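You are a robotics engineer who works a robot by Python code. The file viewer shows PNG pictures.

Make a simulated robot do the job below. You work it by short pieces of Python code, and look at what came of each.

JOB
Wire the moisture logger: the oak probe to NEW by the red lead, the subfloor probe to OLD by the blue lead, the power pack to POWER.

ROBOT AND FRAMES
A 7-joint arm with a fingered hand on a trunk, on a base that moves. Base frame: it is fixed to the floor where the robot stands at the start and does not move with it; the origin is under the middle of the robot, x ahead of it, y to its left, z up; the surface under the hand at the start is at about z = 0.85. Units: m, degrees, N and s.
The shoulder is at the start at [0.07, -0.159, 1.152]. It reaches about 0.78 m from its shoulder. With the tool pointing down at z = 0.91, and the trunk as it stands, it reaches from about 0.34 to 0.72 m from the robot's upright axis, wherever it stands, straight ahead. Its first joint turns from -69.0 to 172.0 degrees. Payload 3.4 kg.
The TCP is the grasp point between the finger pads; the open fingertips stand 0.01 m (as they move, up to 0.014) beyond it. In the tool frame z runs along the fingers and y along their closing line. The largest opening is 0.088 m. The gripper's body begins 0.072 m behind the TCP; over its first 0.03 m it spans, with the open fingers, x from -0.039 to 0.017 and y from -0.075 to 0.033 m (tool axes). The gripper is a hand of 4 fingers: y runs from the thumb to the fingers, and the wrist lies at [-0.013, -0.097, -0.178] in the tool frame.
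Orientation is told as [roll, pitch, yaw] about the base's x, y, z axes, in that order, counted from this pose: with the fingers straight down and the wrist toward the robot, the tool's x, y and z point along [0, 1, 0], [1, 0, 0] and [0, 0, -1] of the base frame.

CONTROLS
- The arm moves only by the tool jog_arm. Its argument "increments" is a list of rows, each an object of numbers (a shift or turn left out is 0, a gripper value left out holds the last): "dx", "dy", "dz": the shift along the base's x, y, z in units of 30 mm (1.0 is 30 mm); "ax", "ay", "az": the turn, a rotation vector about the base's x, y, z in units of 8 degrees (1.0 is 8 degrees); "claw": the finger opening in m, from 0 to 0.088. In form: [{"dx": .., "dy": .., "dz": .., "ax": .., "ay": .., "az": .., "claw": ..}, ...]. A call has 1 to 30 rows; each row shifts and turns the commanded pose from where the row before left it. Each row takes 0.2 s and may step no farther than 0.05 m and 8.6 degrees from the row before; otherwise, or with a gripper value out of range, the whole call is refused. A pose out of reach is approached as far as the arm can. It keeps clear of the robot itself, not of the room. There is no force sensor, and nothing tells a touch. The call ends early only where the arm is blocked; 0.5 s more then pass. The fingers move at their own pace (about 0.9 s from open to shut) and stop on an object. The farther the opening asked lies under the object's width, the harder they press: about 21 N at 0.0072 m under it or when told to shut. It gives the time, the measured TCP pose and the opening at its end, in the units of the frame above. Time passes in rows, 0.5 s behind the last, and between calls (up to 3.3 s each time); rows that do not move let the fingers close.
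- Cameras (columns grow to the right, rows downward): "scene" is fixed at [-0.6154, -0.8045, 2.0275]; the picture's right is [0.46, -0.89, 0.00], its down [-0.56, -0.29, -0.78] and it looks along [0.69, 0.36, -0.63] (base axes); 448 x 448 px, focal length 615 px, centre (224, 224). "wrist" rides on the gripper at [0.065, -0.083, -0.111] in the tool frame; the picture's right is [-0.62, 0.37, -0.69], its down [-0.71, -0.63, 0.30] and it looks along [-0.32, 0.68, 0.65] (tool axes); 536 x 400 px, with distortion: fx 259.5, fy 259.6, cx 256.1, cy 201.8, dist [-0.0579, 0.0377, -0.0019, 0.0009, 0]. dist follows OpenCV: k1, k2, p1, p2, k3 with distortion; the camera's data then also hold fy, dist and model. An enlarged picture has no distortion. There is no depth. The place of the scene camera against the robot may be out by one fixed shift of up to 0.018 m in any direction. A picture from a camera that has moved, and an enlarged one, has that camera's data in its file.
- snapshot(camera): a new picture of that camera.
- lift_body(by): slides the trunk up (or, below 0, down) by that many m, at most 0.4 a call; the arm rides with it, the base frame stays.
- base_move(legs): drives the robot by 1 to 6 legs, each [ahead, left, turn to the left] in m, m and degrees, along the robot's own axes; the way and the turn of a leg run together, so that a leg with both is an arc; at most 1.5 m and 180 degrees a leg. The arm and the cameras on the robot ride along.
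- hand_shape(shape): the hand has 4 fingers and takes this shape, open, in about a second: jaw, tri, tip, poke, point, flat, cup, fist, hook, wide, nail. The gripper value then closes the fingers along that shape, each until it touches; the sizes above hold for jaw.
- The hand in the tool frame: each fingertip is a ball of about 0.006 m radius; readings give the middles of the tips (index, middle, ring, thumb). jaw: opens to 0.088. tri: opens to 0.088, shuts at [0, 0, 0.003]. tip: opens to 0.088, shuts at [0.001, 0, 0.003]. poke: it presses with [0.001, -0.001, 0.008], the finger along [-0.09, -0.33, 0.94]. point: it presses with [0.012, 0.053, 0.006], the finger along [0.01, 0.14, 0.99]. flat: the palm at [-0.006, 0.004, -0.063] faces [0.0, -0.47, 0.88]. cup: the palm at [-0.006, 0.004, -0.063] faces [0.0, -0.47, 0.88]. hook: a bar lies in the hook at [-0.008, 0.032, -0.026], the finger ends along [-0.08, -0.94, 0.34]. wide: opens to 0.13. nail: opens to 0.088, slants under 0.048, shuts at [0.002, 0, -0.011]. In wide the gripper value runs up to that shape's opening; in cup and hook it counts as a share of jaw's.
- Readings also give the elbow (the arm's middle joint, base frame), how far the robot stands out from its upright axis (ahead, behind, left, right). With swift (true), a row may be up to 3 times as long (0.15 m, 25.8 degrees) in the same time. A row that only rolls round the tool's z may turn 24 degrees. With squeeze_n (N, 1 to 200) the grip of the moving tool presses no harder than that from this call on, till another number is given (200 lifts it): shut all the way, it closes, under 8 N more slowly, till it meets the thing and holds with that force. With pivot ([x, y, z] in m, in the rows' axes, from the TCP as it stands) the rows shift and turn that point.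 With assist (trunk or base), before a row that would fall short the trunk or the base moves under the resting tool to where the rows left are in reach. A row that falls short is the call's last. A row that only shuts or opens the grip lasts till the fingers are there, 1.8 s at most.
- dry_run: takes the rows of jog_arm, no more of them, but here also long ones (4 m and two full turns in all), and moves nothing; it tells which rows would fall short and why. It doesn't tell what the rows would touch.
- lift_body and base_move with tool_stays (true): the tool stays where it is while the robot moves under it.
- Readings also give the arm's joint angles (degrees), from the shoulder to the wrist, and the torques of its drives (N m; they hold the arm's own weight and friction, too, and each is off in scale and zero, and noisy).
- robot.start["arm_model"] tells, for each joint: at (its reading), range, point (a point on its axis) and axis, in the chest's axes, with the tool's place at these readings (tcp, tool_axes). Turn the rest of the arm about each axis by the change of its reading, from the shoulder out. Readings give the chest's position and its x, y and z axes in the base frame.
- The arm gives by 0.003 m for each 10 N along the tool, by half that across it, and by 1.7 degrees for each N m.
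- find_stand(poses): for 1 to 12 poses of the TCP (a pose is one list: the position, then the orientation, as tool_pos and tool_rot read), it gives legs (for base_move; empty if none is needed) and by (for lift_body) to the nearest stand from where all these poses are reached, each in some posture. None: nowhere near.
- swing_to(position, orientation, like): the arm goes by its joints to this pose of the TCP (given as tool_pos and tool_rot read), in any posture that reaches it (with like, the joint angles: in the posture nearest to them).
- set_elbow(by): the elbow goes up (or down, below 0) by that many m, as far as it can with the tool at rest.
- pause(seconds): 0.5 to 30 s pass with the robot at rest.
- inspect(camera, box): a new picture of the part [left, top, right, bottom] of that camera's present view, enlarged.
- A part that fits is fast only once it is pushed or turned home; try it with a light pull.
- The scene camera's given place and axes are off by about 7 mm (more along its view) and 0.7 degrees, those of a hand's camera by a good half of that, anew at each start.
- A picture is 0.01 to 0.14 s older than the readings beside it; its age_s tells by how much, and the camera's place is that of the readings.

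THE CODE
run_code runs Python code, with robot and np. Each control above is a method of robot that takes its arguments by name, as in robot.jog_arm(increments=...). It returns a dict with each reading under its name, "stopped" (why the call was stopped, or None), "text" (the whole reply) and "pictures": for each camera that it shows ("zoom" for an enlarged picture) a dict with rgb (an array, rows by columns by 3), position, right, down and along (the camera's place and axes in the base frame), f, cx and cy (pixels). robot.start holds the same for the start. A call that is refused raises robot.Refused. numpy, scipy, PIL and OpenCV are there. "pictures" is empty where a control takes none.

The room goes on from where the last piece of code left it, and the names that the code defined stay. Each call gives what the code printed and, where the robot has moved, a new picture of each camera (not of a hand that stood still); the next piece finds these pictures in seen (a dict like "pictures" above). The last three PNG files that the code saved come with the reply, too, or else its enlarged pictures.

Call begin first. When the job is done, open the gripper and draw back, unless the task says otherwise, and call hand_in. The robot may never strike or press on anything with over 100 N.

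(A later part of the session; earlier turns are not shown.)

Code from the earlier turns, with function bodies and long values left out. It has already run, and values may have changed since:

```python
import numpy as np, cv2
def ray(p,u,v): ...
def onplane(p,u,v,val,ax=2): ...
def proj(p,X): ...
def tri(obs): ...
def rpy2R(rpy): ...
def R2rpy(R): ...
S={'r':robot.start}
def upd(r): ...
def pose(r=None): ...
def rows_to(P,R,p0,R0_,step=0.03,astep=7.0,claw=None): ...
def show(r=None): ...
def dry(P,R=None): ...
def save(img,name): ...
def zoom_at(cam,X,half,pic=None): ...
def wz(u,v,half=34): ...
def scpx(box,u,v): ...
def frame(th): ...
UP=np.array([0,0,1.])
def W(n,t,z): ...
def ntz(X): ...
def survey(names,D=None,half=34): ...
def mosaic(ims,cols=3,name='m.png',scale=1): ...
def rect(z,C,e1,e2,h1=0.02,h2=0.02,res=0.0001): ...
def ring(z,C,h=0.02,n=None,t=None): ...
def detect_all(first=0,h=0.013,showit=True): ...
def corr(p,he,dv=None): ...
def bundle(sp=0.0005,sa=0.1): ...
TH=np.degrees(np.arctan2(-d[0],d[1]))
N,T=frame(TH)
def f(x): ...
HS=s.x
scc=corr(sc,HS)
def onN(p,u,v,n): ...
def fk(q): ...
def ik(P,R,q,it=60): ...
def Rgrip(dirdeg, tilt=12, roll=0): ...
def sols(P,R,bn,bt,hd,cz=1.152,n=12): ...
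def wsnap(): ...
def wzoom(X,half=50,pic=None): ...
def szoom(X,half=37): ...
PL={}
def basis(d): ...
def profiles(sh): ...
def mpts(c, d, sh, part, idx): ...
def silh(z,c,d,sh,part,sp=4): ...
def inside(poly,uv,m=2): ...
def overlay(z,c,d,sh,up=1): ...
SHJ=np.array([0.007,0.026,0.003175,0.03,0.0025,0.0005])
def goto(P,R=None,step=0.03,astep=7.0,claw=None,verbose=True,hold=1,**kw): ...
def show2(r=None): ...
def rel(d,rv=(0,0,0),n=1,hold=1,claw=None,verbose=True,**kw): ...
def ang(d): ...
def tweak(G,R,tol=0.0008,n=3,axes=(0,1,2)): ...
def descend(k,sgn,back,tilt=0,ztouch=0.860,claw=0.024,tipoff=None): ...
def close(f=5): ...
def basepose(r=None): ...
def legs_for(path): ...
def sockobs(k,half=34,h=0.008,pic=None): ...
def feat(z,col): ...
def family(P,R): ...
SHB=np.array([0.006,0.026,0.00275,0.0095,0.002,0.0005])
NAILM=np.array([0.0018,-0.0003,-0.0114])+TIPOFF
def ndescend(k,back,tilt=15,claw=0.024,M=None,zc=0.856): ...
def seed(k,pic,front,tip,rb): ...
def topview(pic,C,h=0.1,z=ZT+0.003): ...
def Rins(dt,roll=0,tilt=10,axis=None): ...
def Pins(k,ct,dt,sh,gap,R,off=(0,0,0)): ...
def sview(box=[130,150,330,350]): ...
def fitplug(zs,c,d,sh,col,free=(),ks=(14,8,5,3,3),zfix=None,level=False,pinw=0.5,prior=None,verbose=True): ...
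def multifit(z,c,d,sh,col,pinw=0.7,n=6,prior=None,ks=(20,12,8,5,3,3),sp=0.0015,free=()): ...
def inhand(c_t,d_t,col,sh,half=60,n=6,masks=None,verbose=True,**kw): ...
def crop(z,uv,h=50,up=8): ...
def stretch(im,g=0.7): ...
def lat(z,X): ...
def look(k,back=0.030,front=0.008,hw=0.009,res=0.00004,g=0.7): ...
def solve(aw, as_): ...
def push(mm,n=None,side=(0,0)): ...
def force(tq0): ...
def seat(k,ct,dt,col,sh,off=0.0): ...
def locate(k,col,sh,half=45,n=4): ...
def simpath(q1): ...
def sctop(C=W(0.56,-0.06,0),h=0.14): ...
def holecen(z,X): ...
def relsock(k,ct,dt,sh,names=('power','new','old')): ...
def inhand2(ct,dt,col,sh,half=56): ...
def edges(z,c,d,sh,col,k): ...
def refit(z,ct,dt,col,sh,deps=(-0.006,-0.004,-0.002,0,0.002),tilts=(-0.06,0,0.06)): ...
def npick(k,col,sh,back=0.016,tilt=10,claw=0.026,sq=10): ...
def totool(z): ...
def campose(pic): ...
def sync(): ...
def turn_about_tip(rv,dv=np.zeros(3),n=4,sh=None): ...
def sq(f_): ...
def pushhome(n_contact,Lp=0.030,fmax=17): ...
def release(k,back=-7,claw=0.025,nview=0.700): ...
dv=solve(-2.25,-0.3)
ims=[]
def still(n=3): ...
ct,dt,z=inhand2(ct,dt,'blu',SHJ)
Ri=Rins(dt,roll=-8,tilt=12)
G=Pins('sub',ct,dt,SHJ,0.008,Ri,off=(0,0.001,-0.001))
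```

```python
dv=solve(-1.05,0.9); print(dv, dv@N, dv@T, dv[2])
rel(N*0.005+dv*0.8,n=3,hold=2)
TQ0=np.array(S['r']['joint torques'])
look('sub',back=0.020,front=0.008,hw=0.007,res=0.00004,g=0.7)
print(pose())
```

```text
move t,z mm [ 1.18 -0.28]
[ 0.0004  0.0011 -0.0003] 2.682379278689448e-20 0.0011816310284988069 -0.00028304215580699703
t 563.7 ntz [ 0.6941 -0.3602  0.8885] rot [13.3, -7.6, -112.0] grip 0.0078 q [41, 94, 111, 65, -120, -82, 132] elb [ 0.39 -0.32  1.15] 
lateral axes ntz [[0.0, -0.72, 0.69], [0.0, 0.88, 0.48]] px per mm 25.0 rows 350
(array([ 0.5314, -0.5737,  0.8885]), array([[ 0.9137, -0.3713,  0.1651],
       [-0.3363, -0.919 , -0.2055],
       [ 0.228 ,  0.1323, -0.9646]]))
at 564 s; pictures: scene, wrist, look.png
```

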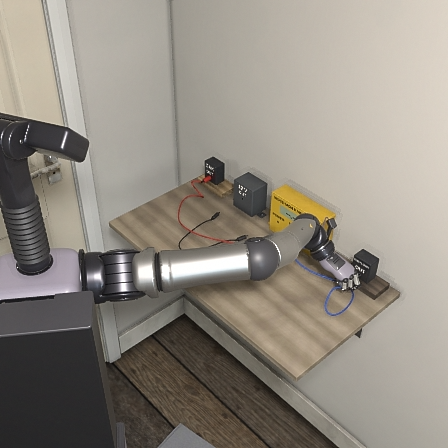

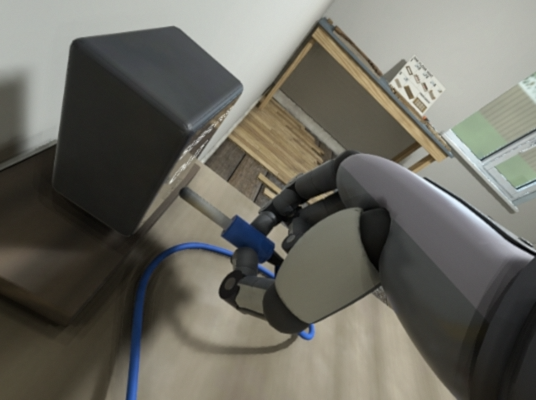

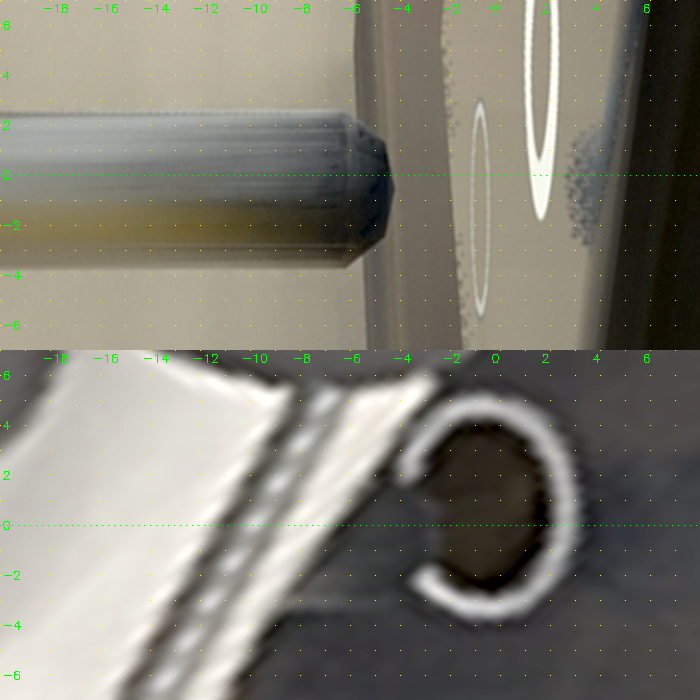

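```python
dv=solve(-0.8,0.9)
rel(N*0.0015+dv*0.9,n=2,hold=2)
TQ0=np.array(S['r']['joint torques'])
look('sub',back=0.020,front=0.008,hw=0.007,res=0.00004,g=0.7)
```

```text
move t,z mm [ 1.05 -0.05]
t 564.6 ntz [ 0.6956 -0.3586  0.8881] rot [13.3, -7.6, -112.0] grip 0.0078 q [41, 94, 112, 64, -120, -82, 132] elb [ 0.39 -0.32  1.15] 
lateral axes ntz [[0.0, -0.72, 0.69], [0.0, 0.88, 0.48]] px per mm 25.0 rows 350
at 565 s; pictures: scene, wrist, look.png
```

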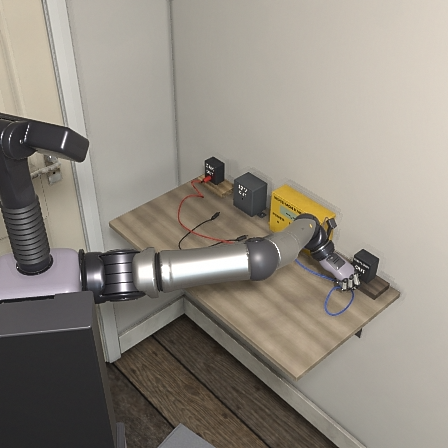

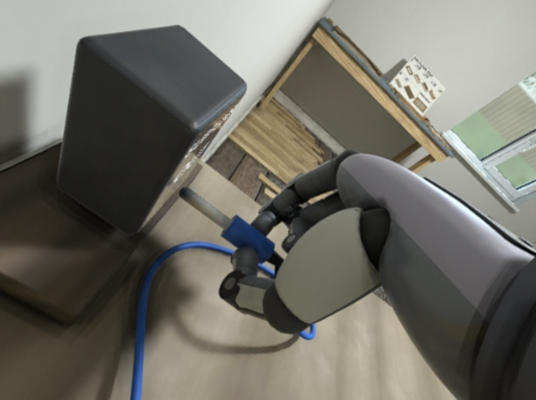

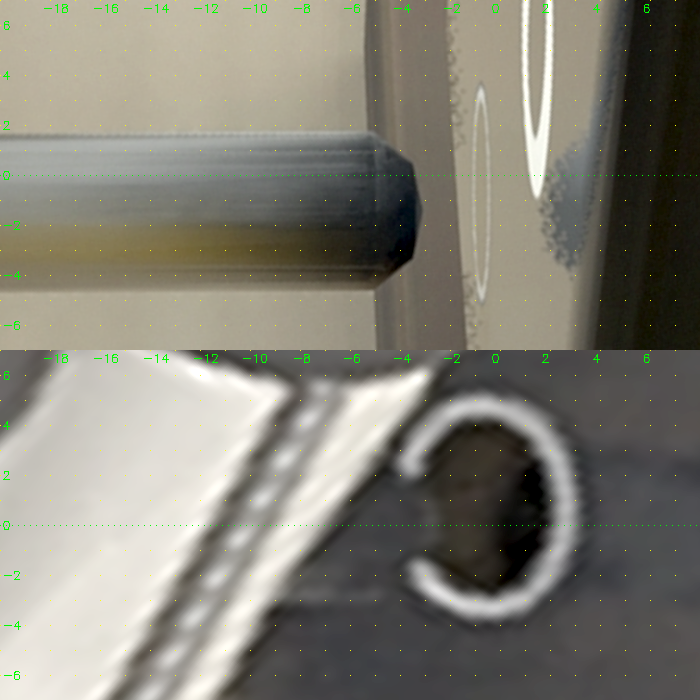

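```python
import inspect as _i
dv=solve(0.66,0.5)
rel(N*0.001+dv*0.8,n=2,hold=2)
TQ0=np.array(S['r']['joint torques'])
push(4); push(6)
look('sub',back=0.030,front=0.008,hw=0.009,res=0.00005,g=0.7)
```

```text
move t,z mm [0.03 0.98]
t 565.5 ntz [ 0.6961 -0.3587  0.8886] rot [13.3, -7.6, -112.1] grip 0.0078 q [41, 94, 112, 64, -121, -82, 132] elb [ 0.39 -0.32  1.15] 
t 566.4 ntz [ 0.7007 -0.3587  0.8891] rot [13.2, -7.5, -112.0] grip 0.0078 q [42, 92, 112, 62, -121, -82, 131] elb [ 0.38 -0.32  1.15] 
moved [4.6 0.  0.5] tips [0.0029, 0.0076, -0.0103] [0.002, -0.0125, -0.0104] tq [4.0, 11.04, 3.75, -2.24, -0.57, -0.18, -0.01]
t 567.7 ntz [ 0.7062 -0.3584  0.8892] rot [13.3, -7.5, -112.0] grip 0.0078 q [42, 91, 113, 59, -122, -82, 129] elb [ 0.39 -0.31  1.15] 
moved [5.5 0.3 0.1] tips [0.0029, 0.0076, -0.0103] [0.002, -0.0125, -0.0104] tq [4.0, 10.56, 3.68, -2.23, -0.6, -0.07, 0.02]
lateral axes ntz [[0.0, -0.73, 0.68], [0.0, 0.88, 0.48]] px per mm 20.0 rows 360
at 568 s; pictures: scene, wrist, look.png
```

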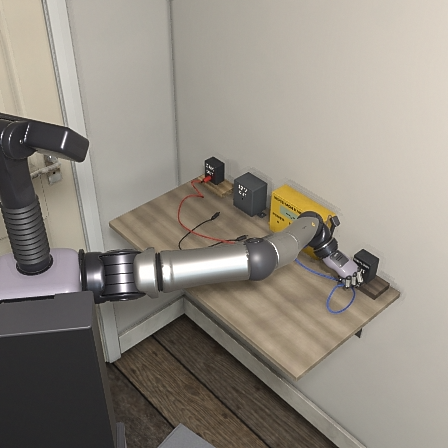

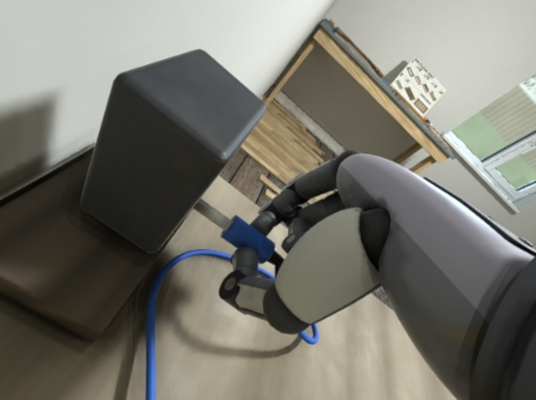

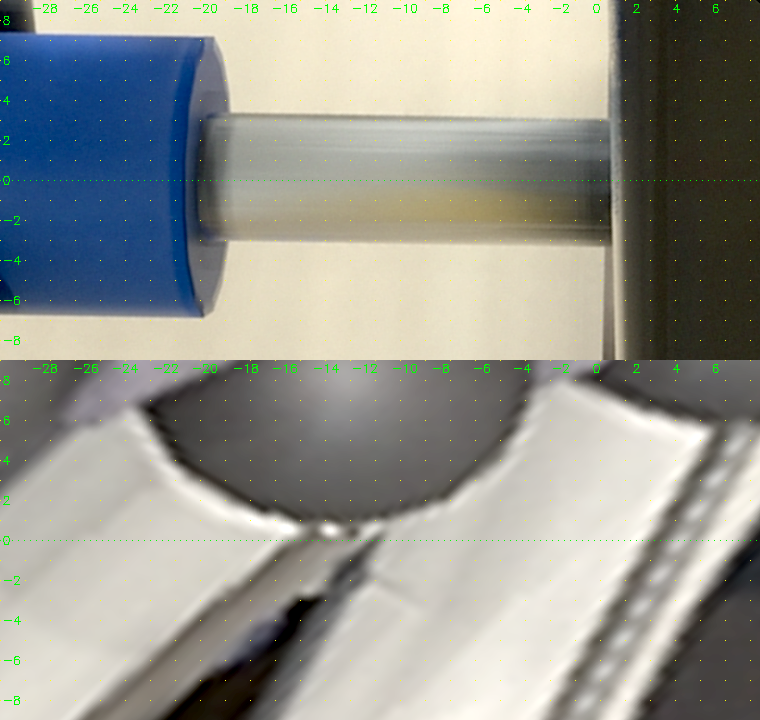

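```python
print(force(TQ0))
sq(15); push(5); print(force(TQ0))
sq(20); print(force(TQ0))
pushhome(0.6976)
look('sub',back=0.030,front=0.008,hw=0.009,res=0.00005,g=0.7)
```

```text
[ 1.  -0.2 -0.3]
sq 15 [0.0069, 0.0085, -0.0091] [0.0031, -0.0115, -0.0116]
t 569.8 ntz [ 0.7109 -0.3591  0.8906] rot [13.4, -7.7, -112.1] grip 0.0073 q [43, 90, 113, 56, -123, -82, 128] elb [ 0.39 -0.3   1.14] 
moved [4.6 0.8 0.6] tips [0.0029, 0.008, -0.0101] [0.0019, -0.0116, -0.0118] tq [5.26, 11.51, 4.04, -2.39, -1.22, 0.77, 0.13]
[ 6.3 -0.7  0.2]
sq 20 [0.0029, 0.008, -0.0101] [0.0019, -0.0116, -0.0118]
[ 6.  -0.8 -0.2]
t 571.3 ntz [ 0.7159 -0.3592  0.8899] rot [13.4, -7.7, -112.1] grip 0.007 q [44, 88, 114, 54, -124, -82, 126] elb [ 0.4  -0.3   1.14] 
moved [ 5.1 -0.1 -0.7] tips [0.0029, 0.008, -0.0101] [0.0019, -0.0116, -0.0118] tq [5.2, 11.73, 4.04, -2.71, -1.54, 1.03, 0.18]
force [ 8.4 -1.8  0.1]
t 572.4 ntz [ 0.7188 -0.359   0.8894] rot [13.3, -7.7, -112.1] grip 0.007 q [45, 87, 114, 51, -125, -81, 125] elb [ 0.4  -0.29  1.13] 
moved [ 2.9  0.2 -0.5] tips [0.0029, 0.008, -0.0101] [0.0009, -0.0124, -0.0124] tq [6.4, 12.84, 4.51, -3.63, -2.36, 2.04, 0.36]
force [15.3 -3.9  0.4]
t 573.5 ntz [ 0.7255 -0.3594  0.8888] rot [13.3, -7.7, -112.0] grip 0.0069 q [46, 85, 114, 48, -126, -81, 123] elb [ 0.4  -0.29  1.12] 
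moved [ 6.7 -0.4 -0.6] tips [0.0029, 0.008, -0.0101] [0.0022, -0.0119, -0.0123] tq [6.01, 12.54, 4.15, -3.08, -2.1, 1.68, 0.29]
force [12.6 -3.2  1. ]
t 574.6 ntz [ 0.7299 -0.3581  0.8891] rot [13.3, -7.7, -112.1] grip 0.0069 q [48, 83, 115, 45, -128, -81, 121] elb [ 0.4  -0.28  1.12] 
moved [4.4 1.3 0.3] tips [0.0029, 0.008, -0.0101] [0.0022, -0.0119, -0.0123] tq [7.2, 11.78, 4.01, -2.65, -2.07, 2.04, 0.31]
force [14.1 -2.6  0.9]
t 575.3 ntz [ 0.7315 -0.3577  0.8892] rot [13.4, -7.7, -112.1] grip 0.0069 q [48, 82, 115, 44, -128, -81, 121] elb [ 0.4  -0.28  1.12] 
moved [1.5 0.4 0.1] tips [0.0029, 0.008, -0.0101] [0.0015, -0.0118, -0.0125] tq [7.47, 12.21, 4.37, -2.42, -2.4, 2.74, 0.38]
force [17.9 -2.6  1.4]
lateral axes ntz [[-0.0, -0.72, 0.69], [0.0, 0.88, 0.48]] px per mm 20.0 rows 360
at 575 s; pictures: scene, wrist, look.png
```

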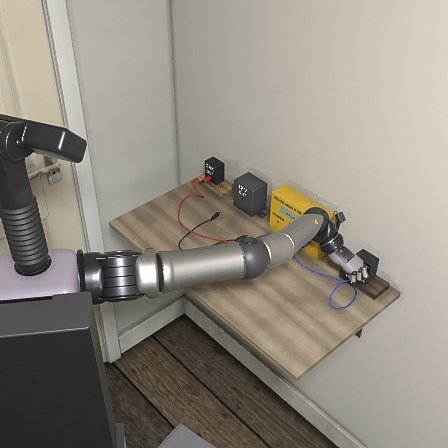

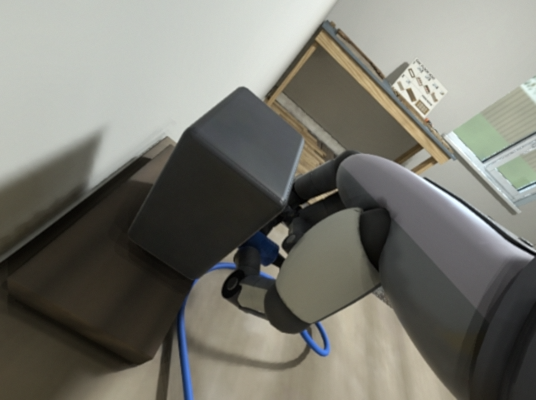

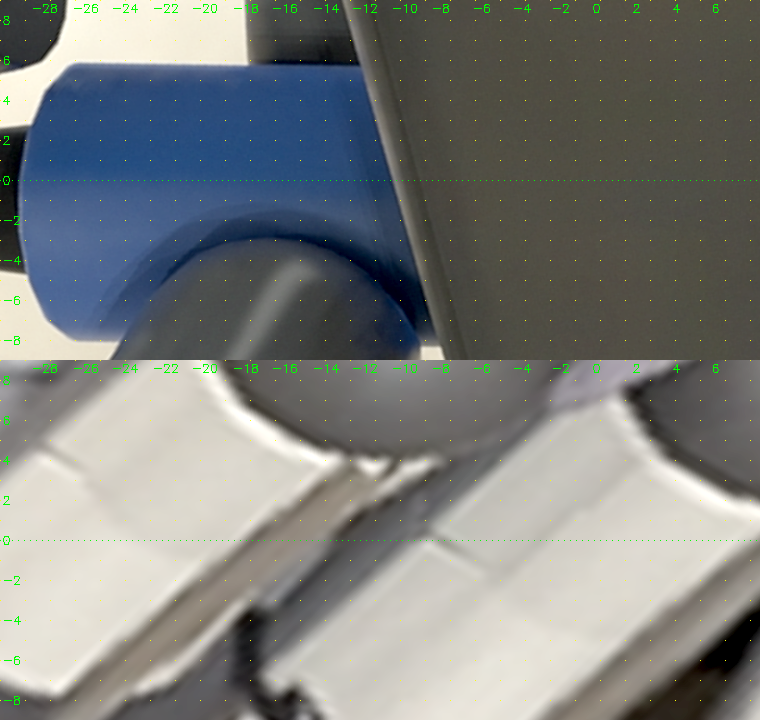

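```python
release('sub',back=-5,nview=0.700)
```

```text
t 576.4 ntz [ 0.7288 -0.3571  0.8899] rot [13.4, -7.7, -112.0] grip 0.0069 q [47, 84, 114, 47, -127, -81, 122] elb [ 0.4  -0.28  1.12] 
moved [-2.7  0.6  0.7] tips [0.0029, 0.008, -0.0101] [0.0018, -0.0117, -0.012] tq [5.09, 11.62, 3.61, -2.37, -1.13, 1.0, 0.12]
[ 7.6 -1.7 -1.3]
t 578.4 ntz [ 0.7295 -0.3585  0.8889] rot [13.3, -7.7, -112.0] grip 0.025 q [47, 84, 114, 46, -127, -81, 122] elb [ 0.4  -0.28  1.12] 
t 580.9 ntz [ 0.6994 -0.3593  0.9204] rot [13.4, -7.7, -112.0] grip 0.025 q [47, 96, 111, 65, -122, -86, 129] elb [ 0.38 -0.33  1.16] 
lateral axes ntz [[0.0, -0.82, 0.58], [0.0, 0.88, 0.48]] px per mm 20.0 rows 400
at 581 s; pictures: scene, wrist, look.png
```

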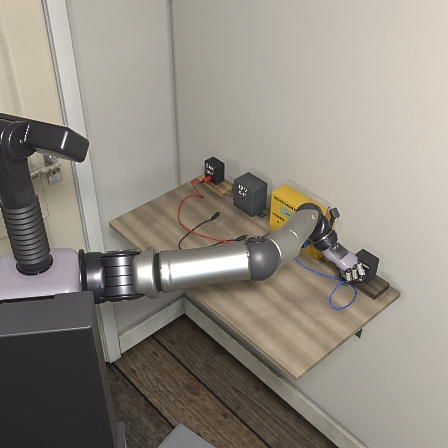

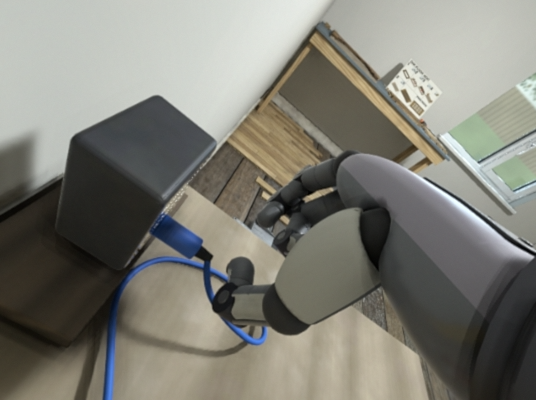

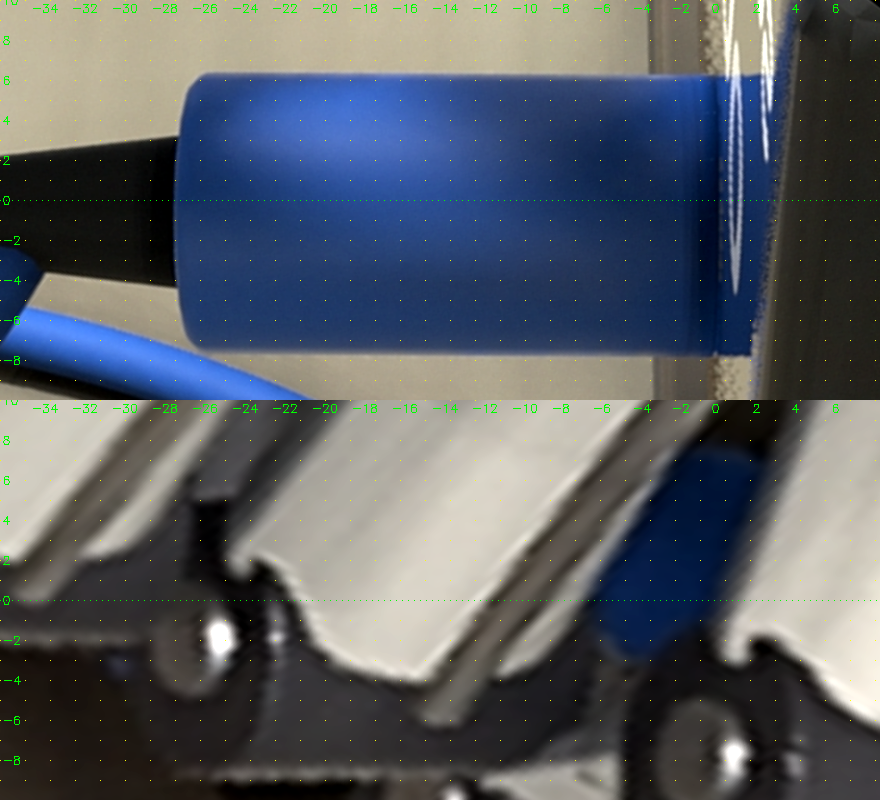

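```python
p,R=pose()
goto(W(0.64,-0.362,0.95),R)
goto(W(0.56,-0.34,1.03),R)
print(basepose())
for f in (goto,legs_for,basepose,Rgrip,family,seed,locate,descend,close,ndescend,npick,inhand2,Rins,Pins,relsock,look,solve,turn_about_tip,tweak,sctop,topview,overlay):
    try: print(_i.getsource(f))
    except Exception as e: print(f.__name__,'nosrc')
print(SHB,SHJ,PL)
```

```text
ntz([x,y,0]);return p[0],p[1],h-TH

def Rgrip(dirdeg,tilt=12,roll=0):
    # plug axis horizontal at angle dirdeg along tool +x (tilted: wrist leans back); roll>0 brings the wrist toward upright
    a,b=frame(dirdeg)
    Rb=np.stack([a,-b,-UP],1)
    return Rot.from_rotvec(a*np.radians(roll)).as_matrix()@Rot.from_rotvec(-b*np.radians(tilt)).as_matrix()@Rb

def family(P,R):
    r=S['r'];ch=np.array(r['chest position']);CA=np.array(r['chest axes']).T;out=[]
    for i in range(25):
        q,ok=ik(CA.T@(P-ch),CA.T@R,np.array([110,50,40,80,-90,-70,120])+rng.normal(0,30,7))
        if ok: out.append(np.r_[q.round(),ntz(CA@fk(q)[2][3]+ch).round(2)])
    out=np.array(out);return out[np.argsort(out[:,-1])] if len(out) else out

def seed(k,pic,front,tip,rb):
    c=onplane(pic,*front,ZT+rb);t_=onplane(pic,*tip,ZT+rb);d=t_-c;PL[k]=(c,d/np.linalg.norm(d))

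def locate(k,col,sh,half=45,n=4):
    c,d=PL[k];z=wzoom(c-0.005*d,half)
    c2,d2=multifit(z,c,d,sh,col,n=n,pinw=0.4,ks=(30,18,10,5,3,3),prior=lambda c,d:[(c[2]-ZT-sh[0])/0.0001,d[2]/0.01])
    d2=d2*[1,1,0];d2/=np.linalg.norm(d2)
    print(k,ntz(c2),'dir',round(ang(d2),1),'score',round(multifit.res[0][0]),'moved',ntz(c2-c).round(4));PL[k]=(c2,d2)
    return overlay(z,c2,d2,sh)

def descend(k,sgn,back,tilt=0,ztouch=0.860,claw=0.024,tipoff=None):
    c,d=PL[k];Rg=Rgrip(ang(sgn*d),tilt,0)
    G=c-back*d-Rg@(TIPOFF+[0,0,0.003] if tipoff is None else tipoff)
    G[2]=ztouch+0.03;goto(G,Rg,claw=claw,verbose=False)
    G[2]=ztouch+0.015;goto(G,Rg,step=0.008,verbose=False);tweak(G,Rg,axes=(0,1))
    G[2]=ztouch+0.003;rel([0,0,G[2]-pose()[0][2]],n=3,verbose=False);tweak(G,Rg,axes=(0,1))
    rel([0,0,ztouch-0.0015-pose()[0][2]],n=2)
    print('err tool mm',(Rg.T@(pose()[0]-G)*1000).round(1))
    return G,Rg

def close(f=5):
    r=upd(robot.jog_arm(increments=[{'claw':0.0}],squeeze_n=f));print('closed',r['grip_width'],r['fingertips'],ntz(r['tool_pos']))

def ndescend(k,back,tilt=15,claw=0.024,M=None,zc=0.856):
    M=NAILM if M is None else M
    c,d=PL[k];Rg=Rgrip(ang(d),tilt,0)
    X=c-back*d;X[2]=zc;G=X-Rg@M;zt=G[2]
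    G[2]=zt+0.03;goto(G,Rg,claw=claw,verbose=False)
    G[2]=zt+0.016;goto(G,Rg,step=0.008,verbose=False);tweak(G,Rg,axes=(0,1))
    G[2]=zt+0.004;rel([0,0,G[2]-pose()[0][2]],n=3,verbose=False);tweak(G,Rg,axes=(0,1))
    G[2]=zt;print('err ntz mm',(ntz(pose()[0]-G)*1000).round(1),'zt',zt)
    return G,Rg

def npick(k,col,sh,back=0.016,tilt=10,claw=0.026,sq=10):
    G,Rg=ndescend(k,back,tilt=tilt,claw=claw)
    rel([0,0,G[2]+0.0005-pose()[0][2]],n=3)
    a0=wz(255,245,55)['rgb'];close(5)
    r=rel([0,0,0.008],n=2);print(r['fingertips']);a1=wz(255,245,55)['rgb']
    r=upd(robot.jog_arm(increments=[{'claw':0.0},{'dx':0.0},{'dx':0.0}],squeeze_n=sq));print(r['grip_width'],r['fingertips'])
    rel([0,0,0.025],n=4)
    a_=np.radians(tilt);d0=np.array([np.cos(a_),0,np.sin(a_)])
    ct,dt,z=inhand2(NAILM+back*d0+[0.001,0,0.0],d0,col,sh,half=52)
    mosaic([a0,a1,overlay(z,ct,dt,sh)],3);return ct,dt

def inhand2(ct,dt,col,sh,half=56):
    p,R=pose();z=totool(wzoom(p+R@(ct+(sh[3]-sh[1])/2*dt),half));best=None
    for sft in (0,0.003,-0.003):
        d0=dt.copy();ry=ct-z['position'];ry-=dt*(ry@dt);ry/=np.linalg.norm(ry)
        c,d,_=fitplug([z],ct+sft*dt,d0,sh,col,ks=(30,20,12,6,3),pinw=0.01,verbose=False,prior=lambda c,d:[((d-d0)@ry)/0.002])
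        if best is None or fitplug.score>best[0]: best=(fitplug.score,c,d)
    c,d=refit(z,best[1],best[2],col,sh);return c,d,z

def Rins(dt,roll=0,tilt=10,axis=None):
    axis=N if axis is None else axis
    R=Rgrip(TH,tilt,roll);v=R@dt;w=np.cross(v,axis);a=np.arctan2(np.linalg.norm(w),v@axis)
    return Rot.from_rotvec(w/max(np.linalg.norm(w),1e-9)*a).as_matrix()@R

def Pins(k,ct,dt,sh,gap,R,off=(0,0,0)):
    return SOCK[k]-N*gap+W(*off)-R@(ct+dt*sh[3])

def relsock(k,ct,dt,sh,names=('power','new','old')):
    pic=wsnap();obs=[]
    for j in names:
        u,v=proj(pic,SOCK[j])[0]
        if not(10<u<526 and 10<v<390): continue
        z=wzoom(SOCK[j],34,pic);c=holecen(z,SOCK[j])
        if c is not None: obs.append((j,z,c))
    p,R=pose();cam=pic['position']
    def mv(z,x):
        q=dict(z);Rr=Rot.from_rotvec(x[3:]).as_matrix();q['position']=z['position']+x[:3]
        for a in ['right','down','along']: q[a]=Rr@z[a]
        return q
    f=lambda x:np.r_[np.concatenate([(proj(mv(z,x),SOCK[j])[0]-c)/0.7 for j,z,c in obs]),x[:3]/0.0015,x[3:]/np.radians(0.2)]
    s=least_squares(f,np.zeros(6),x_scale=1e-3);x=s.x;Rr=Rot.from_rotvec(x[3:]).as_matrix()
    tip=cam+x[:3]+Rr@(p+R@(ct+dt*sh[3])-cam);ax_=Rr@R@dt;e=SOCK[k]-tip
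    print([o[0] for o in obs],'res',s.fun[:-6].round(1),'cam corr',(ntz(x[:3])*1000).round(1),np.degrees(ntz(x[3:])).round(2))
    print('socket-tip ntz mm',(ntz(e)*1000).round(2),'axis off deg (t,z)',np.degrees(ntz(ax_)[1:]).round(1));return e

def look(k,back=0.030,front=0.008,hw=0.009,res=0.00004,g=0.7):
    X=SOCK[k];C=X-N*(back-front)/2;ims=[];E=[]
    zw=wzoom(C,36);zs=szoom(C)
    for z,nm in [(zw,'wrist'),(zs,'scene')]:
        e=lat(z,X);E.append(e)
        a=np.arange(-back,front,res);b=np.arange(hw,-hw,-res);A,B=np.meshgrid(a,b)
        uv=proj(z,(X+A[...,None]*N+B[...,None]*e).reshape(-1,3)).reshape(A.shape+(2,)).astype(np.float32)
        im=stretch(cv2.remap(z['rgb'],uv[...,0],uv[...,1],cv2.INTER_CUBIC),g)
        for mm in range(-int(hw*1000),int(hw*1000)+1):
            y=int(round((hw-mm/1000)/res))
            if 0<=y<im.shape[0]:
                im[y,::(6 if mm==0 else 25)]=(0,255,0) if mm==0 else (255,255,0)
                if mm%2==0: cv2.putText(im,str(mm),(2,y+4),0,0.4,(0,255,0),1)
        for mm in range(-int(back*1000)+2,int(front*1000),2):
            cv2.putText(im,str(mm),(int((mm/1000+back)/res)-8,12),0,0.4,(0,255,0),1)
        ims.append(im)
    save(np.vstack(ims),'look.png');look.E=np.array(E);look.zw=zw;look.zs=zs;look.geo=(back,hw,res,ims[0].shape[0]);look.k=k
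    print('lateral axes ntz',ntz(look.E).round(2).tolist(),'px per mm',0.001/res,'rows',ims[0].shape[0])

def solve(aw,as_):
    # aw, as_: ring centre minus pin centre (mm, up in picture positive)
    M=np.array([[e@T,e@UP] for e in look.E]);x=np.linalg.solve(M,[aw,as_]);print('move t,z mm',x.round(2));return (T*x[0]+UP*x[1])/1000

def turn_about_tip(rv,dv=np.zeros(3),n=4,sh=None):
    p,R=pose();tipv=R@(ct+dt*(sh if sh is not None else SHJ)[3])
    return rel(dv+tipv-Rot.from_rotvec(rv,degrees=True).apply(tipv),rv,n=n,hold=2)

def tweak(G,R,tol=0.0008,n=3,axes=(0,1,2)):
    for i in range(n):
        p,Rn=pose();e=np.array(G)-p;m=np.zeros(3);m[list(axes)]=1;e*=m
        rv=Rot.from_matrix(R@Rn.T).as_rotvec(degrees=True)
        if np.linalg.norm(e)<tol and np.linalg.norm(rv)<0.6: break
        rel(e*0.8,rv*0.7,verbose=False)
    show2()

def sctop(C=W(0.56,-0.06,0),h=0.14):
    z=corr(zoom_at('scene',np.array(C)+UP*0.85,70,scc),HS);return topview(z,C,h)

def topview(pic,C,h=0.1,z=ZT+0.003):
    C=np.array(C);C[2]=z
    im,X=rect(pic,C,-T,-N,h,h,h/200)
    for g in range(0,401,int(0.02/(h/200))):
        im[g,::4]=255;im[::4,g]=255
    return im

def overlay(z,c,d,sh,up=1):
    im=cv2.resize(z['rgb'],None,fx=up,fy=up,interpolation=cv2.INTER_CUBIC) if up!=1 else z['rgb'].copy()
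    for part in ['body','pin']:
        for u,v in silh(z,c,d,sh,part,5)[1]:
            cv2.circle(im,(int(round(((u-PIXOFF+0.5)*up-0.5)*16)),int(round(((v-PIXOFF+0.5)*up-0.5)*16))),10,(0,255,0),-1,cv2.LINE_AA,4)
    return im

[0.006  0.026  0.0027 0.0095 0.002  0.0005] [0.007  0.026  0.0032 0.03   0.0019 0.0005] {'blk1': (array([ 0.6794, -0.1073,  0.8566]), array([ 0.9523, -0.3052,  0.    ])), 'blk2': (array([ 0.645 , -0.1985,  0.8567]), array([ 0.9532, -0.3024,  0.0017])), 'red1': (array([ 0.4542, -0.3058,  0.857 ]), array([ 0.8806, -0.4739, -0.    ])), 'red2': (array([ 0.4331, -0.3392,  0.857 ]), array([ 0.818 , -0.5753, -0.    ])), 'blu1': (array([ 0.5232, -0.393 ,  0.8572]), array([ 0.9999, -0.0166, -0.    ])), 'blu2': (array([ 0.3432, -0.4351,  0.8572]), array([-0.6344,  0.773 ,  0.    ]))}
at 584 s; pictures: scene, wrist
```

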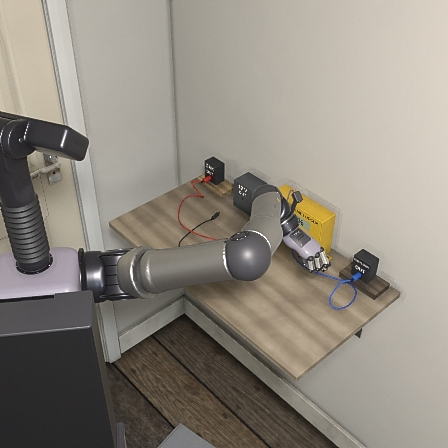

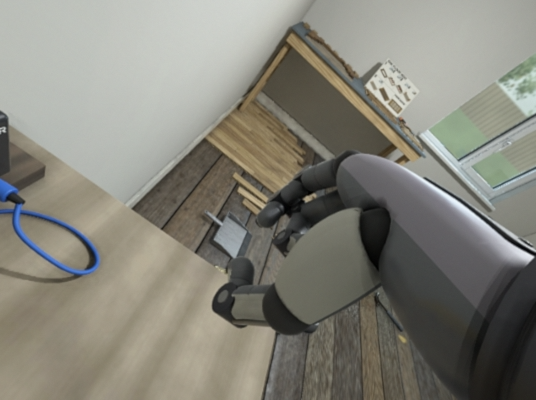

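```python
print(basepose()); show2()
r=S['r']; print({k:r[k] for k in r if k not in('pictures','text')})
h=basepose()[2]
print(legs_for([(-0.07,-0.14,h),(-0.07,0.18,h),(-0.07,0.18,44.5)]))
```

```text
(np.float64(-0.021953983526545703), np.float64(-0.1399732567575541), np.float64(55.167576176316956))
t 583.7 ntz [ 0.5627 -0.343   1.032 ] rot [13.3, -7.7, -112.0] grip 0.025 q [46, 128, 117, 111, -109, -97, 141] elb [ 0.28 -0.39  1.27] 
{'stopped': None, 'time': 583.7, 'tool_pos': [0.4135, -0.5131, 1.032], 'tool_rot': [13.3, -7.7, -112.0], 'grip_width': 0.025, 'shape': 'nail', 'fingertips': [[0.0014, 0.0193, -0.0103], [-0.0068, -0.0032, -0.0387], [-0.0211, -0.0063, -0.0477], [0.0025, -0.0196, -0.0108]], 'joint angles': [46.2, 127.9, 116.6, 110.9, -109.0, -97.0, 141.3], 'joint torques': [-0.04, 7.28, 4.36, -2.76, -0.39, -0.39, -0.04], 'elbow': [0.137, -0.4595, 1.2654], "joints allow a turn about the tool's z of": [40.0, -70.0], 'trunk travel left (down, up)': [-0.775, 0.065], 'robot x, y, heading': [-0.068, -0.1243, 35.4], 'stands out': [0.299, 0.252, 0.263, 0.627], 'chest position': [-0.0678, -0.122, 1.1543], 'chest axes': [[0.8132, 0.582, 0.0004], [-0.582, 0.8132, 0.0022], [0.001, -0.002, 1.0]]}
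[[-0.027464787155733666, 0.03942214961996245, 0.0], [0.26266435502184776, 0.18277701332759744, 0.0], [0.0, 0.0, -10.667576176316956]]
at 584 s; pictures: none, as the robot has not moved
```

```python
h=basepose()[2]
r=upd(robot.base_move(legs=legs_for([(-0.07,-0.14,h),(-0.07,0.18,h),(-0.07,0.18,44.5)])));print(r['stopped'],basepose())
h=basepose()[2]
r=upd(robot.base_move(legs=legs_for([(0.02,0.178,h)])));print(r['stopped'],basepose());show2()
```

```text
None (np.float64(-0.07230381894114792), np.float64(0.1887702512752624), np.float64(45.06757617631696))
None (np.float64(0.01712625848426987), np.float64(0.1829744552398776), np.float64(45.267576176316965))
t 588.7 ntz [ 0.5591 -0.1254  1.0305] rot [13.2, -7.7, -122.1] grip 0.025 q [46, 128, 117, 111, -109, -97, 141] elb [ 0.27 -0.12  1.27]
at 589 s; pictures: scene, wrist
```

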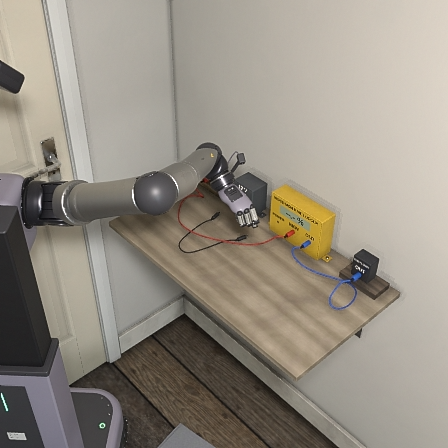

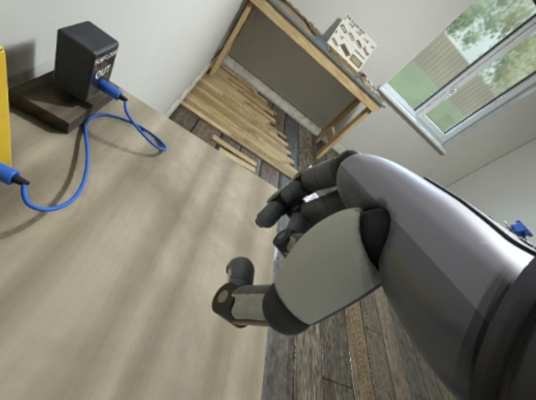

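```python
a=sview([170,170,310,270]); 
im=sctop(W(0.62,0.06,0),0.2)
save(cv2.resize(im,None,fx=2,fy=2,interpolation=cv2.INTER_CUBIC),'top.png')
print(type(a))
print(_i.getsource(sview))
```

```text
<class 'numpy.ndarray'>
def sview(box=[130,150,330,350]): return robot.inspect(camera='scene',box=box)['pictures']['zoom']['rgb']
at 589 s; pictures: top.png
```

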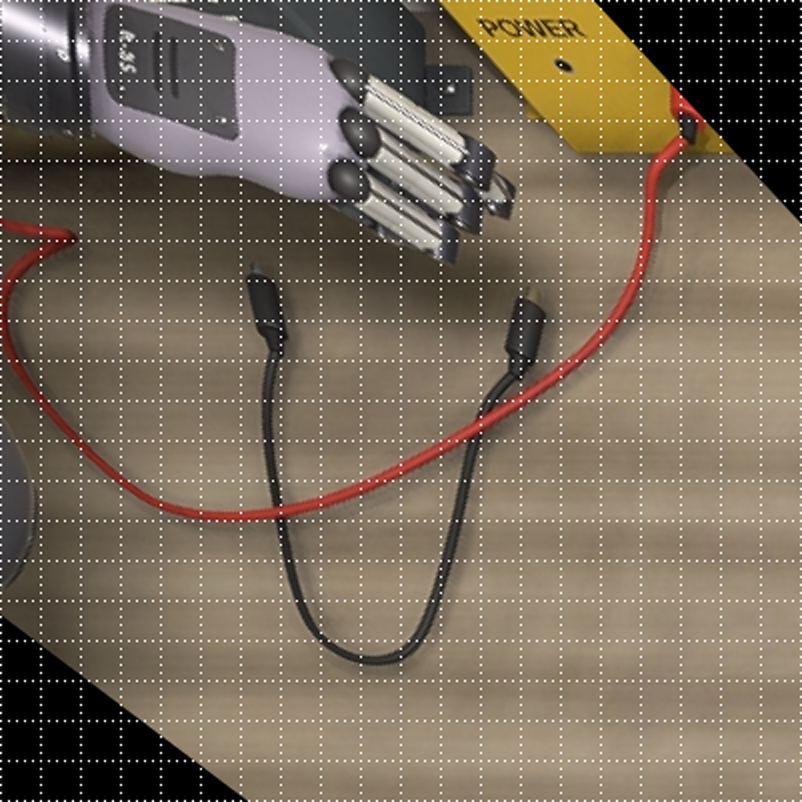

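```python
def dirv(deg_rel): 
    a=np.radians(deg_rel); return N*np.cos(a)+T*np.sin(a)
PL['blk2']=(W(0.665,-0.009,0.856),dirv(-12)); PL['blk1']=(W(0.682,0.128,0.856),dirv(15))
c,d=PL['blk2']; Rg=Rgrip(ang(d),15,0)
G=c-0.017*d-Rg@NAILM; G[2]=0.925
print(NAILM,ntz(G)); 
goto(W(0.60,-0.03,1.01),Rg,claw=0.026)
goto(G,Rg,step=0.02)
o=locate('blk2','blk',SHB,half=40)
save(o,'o.png')
```

```text
[-0.0006 -0.0008 -0.0121] [ 0.6518 -0.007   0.925 ]
t 590.1 ntz [ 0.5984 -0.0294  1.012 ] rot [15.0, 0.2, -122.0] grip 0.025 q [45, 112, 127, 107, -108, -104, 150] elb [ 0.34 -0.11  1.23] 
t 591.8 ntz [ 0.6538 -0.0075  0.9269] rot [15.1, -0.1, -121.5] grip 0.025 q [42, 95, 124, 92, -119, -100, 151] elb [ 0.39 -0.07  1.16] 
blk2 [ 0.6651 -0.0088  0.856 ] dir -32.3 score 171 moved [ 0.0001  0.0002 -0.    ]
at 592 s; pictures: scene, wrist, o.png
```

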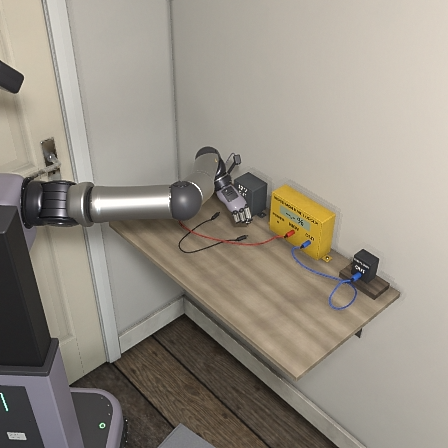

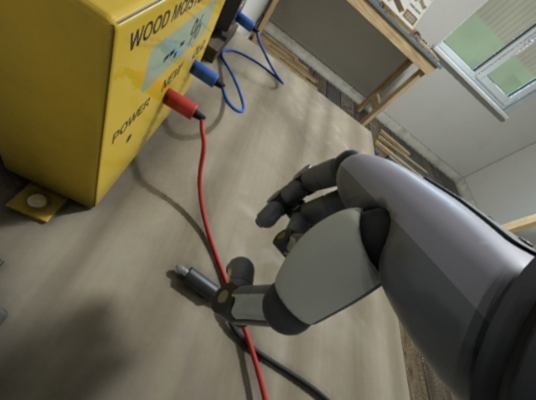

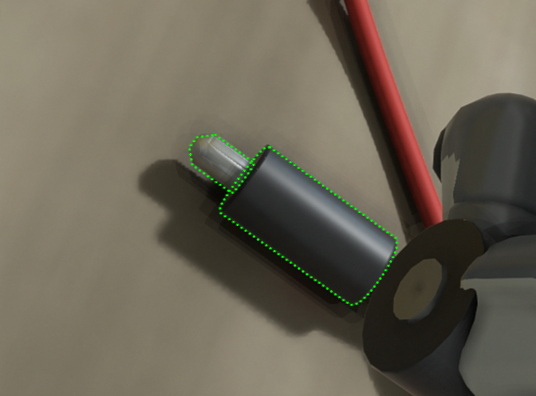

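```python
def redmask(rgb):
    r_=rgb.astype(int);return (r_[...,0]>70)&(r_[...,0]>1.7*r_[...,1])&(r_[...,0]>1.6*r_[...,2])
zs=corr(zoom_at('scene',W(0.65,-0.05,0.86),45,scc),HS)
pic=wsnap()
ms=redmask(zs['rgb']);mw=redmask(pic['rgb'])
g=np.stack(np.meshgrid(np.arange(0.58,0.73,0.001),np.arange(-0.14,0.04,0.001),np.arange(0.851,0.91,0.001),indexing='ij'),-1).reshape(-1,3)
X=g[:,:1]*N+g[:,1:2]*T+g[:,2:]*UP
def hit(p,m,X):
    uv=np.round(proj(p,X)).astype(int);ok=(uv[:,0]>=0)&(uv[:,0]<m.shape[1])&(uv[:,1]>=0)&(uv[:,1]<m.shape[0]);o=np.zeros(len(X),bool);o[ok]=m[uv[ok,1],uv[ok,0]];return o
k=hit(zs,ms,X);g2=g[k];X2=X[k];k=hit(pic,mw,X2);g3=g2[k]
for t_ in np.arange(-0.13,0.04,0.01):
    s=np.abs(g3[:,1]-t_)<0.002
    if s.any(): print(round(t_,3),g3[s].mean(0).round(3),g3[s].std(0).round(3))
save(zs['rgb'],'zs.png')
```

```text
-0.13 [ 0.726 -0.129  0.902] [0.003 0.    0.001]
-0.12 [ 0.725 -0.121  0.902] [0.003 0.001 0.005]
-0.11 [ 0.71  -0.111  0.898] [0.008 0.001 0.002]
-0.1 [ 0.7   -0.1    0.895] [0.001 0.001 0.002]
-0.09 [ 0.695 -0.09   0.886] [0.001 0.001 0.002]
-0.08 [ 0.688 -0.08   0.874] [0.002 0.001 0.002]
-0.07 [ 0.68  -0.07   0.865] [0.002 0.001 0.002]
-0.06 [ 0.671 -0.06   0.859] [0.002 0.001 0.002]
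-0.05 [ 0.662 -0.05   0.855] [0.002 0.001 0.001]
-0.04 [ 0.653 -0.041  0.853] [0.001 0.001 0.001]
-0.03 [ 0.643 -0.03   0.853] [0.001 0.001 0.001]
-0.02 [ 0.635 -0.02   0.853] [0.001 0.001 0.001]
0.01 [0.607 0.011 0.855] [0. 0. 0.]
0.02 [0.603 0.019 0.857] [0.001 0.001 0.001]
0.03 [0.596 0.03  0.858] [0.001 0.001 0.001]
at 592 s; pictures: zs.png
```

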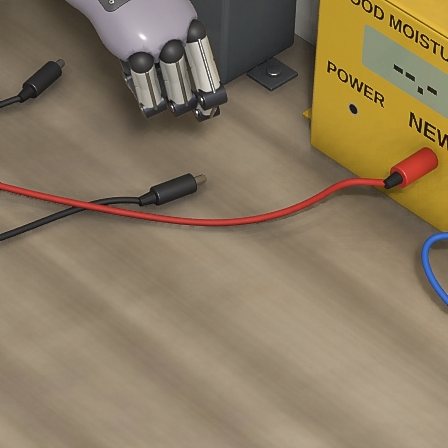

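```python
rel(UP*0.02,n=2,verbose=False)
r=upd(robot.hand_shape(shape='point'));print(r['fingertips'])
ft=np.array(r['fingertips'][0])
Rp=Rgrip(TH+5,0,0)
A=W(0.671,-0.040,0.8565);B=W(0.618,-0.066,0.8565)
GA=A-Rp@ft;GB=B-Rp@ft;print(ntz(GA),ntz(GA+Rp@np.array([0.06,-0.082,-0.109])))
goto(GA+UP*0.07,Rp);goto(GA+UP*0.02,Rp,step=0.015);tweak(GA+UP*0.02,Rp)
print(S['r']['fingertips'])
```

```text
[[0.0114, 0.0571, -0.0009], [-0.0079, -0.0067, -0.0436], [-0.0219, -0.0088, -0.047], [0.0156, 0.0282, -0.0223]]
[0.6547 0.0159 0.8556] [0.7073 0.1028 0.9646]
t 595.7 ntz [0.6553 0.0154 0.9254] rot [-0.2, 0.0, -104.6] grip 0.0806 q [46, 90, 126, 86, -120, -103, 125] elb [ 0.4  -0.06  1.15] 
t 597.2 ntz [0.6549 0.0154 0.8761] rot [-0.1, 0.1, -104.7] grip 0.0806 q [43, 87, 120, 83, -120, -96, 128] elb [ 0.4  -0.05  1.14] 
t 597.2 ntz [0.6549 0.0154 0.8761] rot [-0.1, 0.1, -104.7] grip 0.0806 q [43, 87, 120, 83, -120, -96, 128] elb [ 0.4  -0.05  1.14] 
[[0.0111, 0.0527, -0.0003], [-0.0079, -0.0058, -0.0479], [-0.0207, -0.0085, -0.0516], [0.0149, 0.0263, -0.0241]]
at 597 s; pictures: scene, wrist
```

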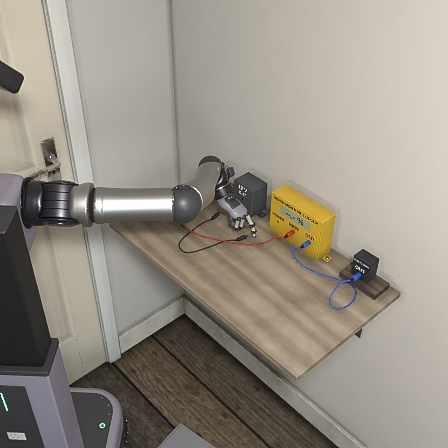

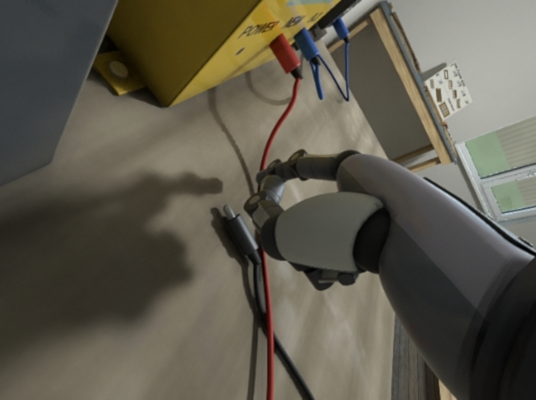

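```python
ft=np.array(S['r']['fingertips'][0])
Rp=Rgrip(TH+5,10,0)
GA=A-Rp@ft;GB=B-Rp@ft;print(ntz(GA),ntz(GA+Rp@np.array([0.06,-0.082,-0.109])))
goto(GA+UP*0.02,Rp,verbose=False);tweak(GA+UP*0.02,Rp)
goto(GA+UP*0.0005,Rp,step=0.006)
p,R=pose();print('tip',ntz(p+R@np.array(S['r']['fingertips'][0])))
goto(GB+UP*0.0005,Rp,step=0.007)
p,R=pose();print('tip',ntz(p+R@np.array(S['r']['fingertips'][0])))
rel(N*0.005,n=2,verbose=False);rel(UP*0.06,n=5)
save(sview([190,190,320,270]),'s.png')
```

```text
[0.6556 0.0116 0.8543] [0.6884 0.0967 0.972 ]
t 599.9 ntz [0.6541 0.0119 0.8739] rot [9.8, -0.2, -104.6] grip 0.0806 q [41, 93, 117, 92, -122, -89, 140] elb [ 0.39 -0.07  1.16] 
t 601.2 ntz [0.6571 0.01   0.8535] rot [10.1, 0.2, -104.6] grip 0.0806 q [41, 92, 115, 90, -123, -86, 141] elb [ 0.39 -0.06  1.15] 
tip [ 0.6727 -0.0415  0.8556]
t 603.4 ntz [ 0.6031 -0.0128  0.8556] rot [10.1, 0.2, -105.1] grip 0.0806 q [39, 102, 109, 105, -120, -81, 150] elb [ 0.37 -0.09  1.19] 
tip [ 0.6188 -0.0653  0.8571]
t 605.7 ntz [ 0.6082 -0.0136  0.9149] rot [10.1, 0.3, -105.1] grip 0.0806 q [40, 108, 116, 108, -116, -87, 144] elb [ 0.35 -0.1   1.21]
at 606 s; pictures: scene, wrist, s.png
```

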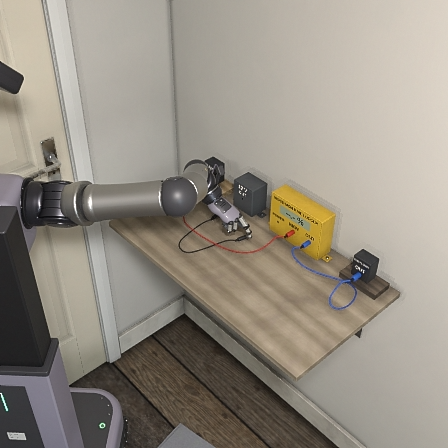

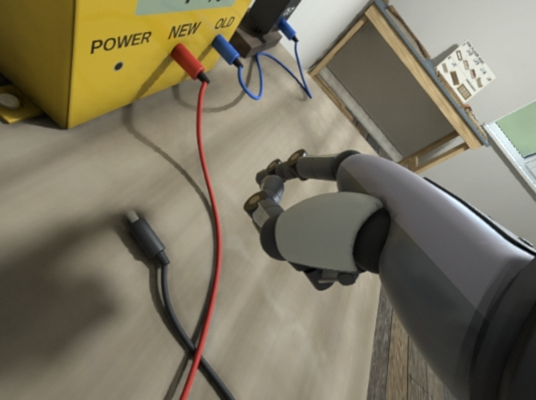

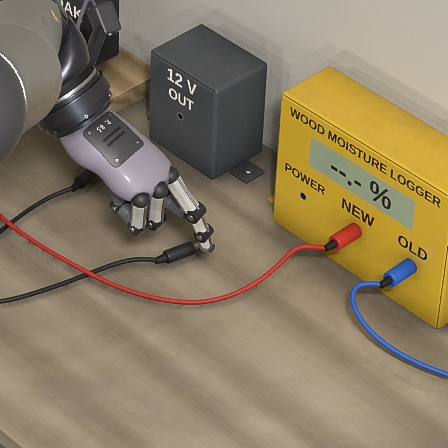

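```python
o1=locate('blk2','blk',SHB,half=40)
r=upd(robot.hand_shape(shape='nail'))
c,d=PL['blk2']; Rg=Rgrip(ang(d),15,0)
G=c-0.017*d-Rg@NAILM; G[2]=0.915
goto(G,Rg,step=0.02,claw=0.024,hold=3)
o2=locate('blk2','blk',SHB,half=40)
mosaic([o1,o2],2);print(S['r']['fingertips'])
```

```text
blk2 [ 0.6637 -0.0093  0.856 ] dir -33.4 score 199 moved [-0.0014 -0.0005  0.    ]
t 608.4 ntz [ 0.6489 -0.0057  0.9163] rot [14.9, 0.0, -123.3] grip 0.024 q [43, 94, 122, 91, -118, -100, 153] elb [ 0.38 -0.07  1.16] 
blk2 [ 0.6632 -0.009   0.8559] dir -32.2 score 179 moved [-0.0005  0.0003 -0.0001]
[[0.0015, 0.0165, -0.0104], [-0.0085, -0.0031, -0.0401], [-0.0212, -0.0049, -0.0458], [0.0002, -0.018, -0.0114]]
at 608 s; pictures: scene, wrist, m.png
```

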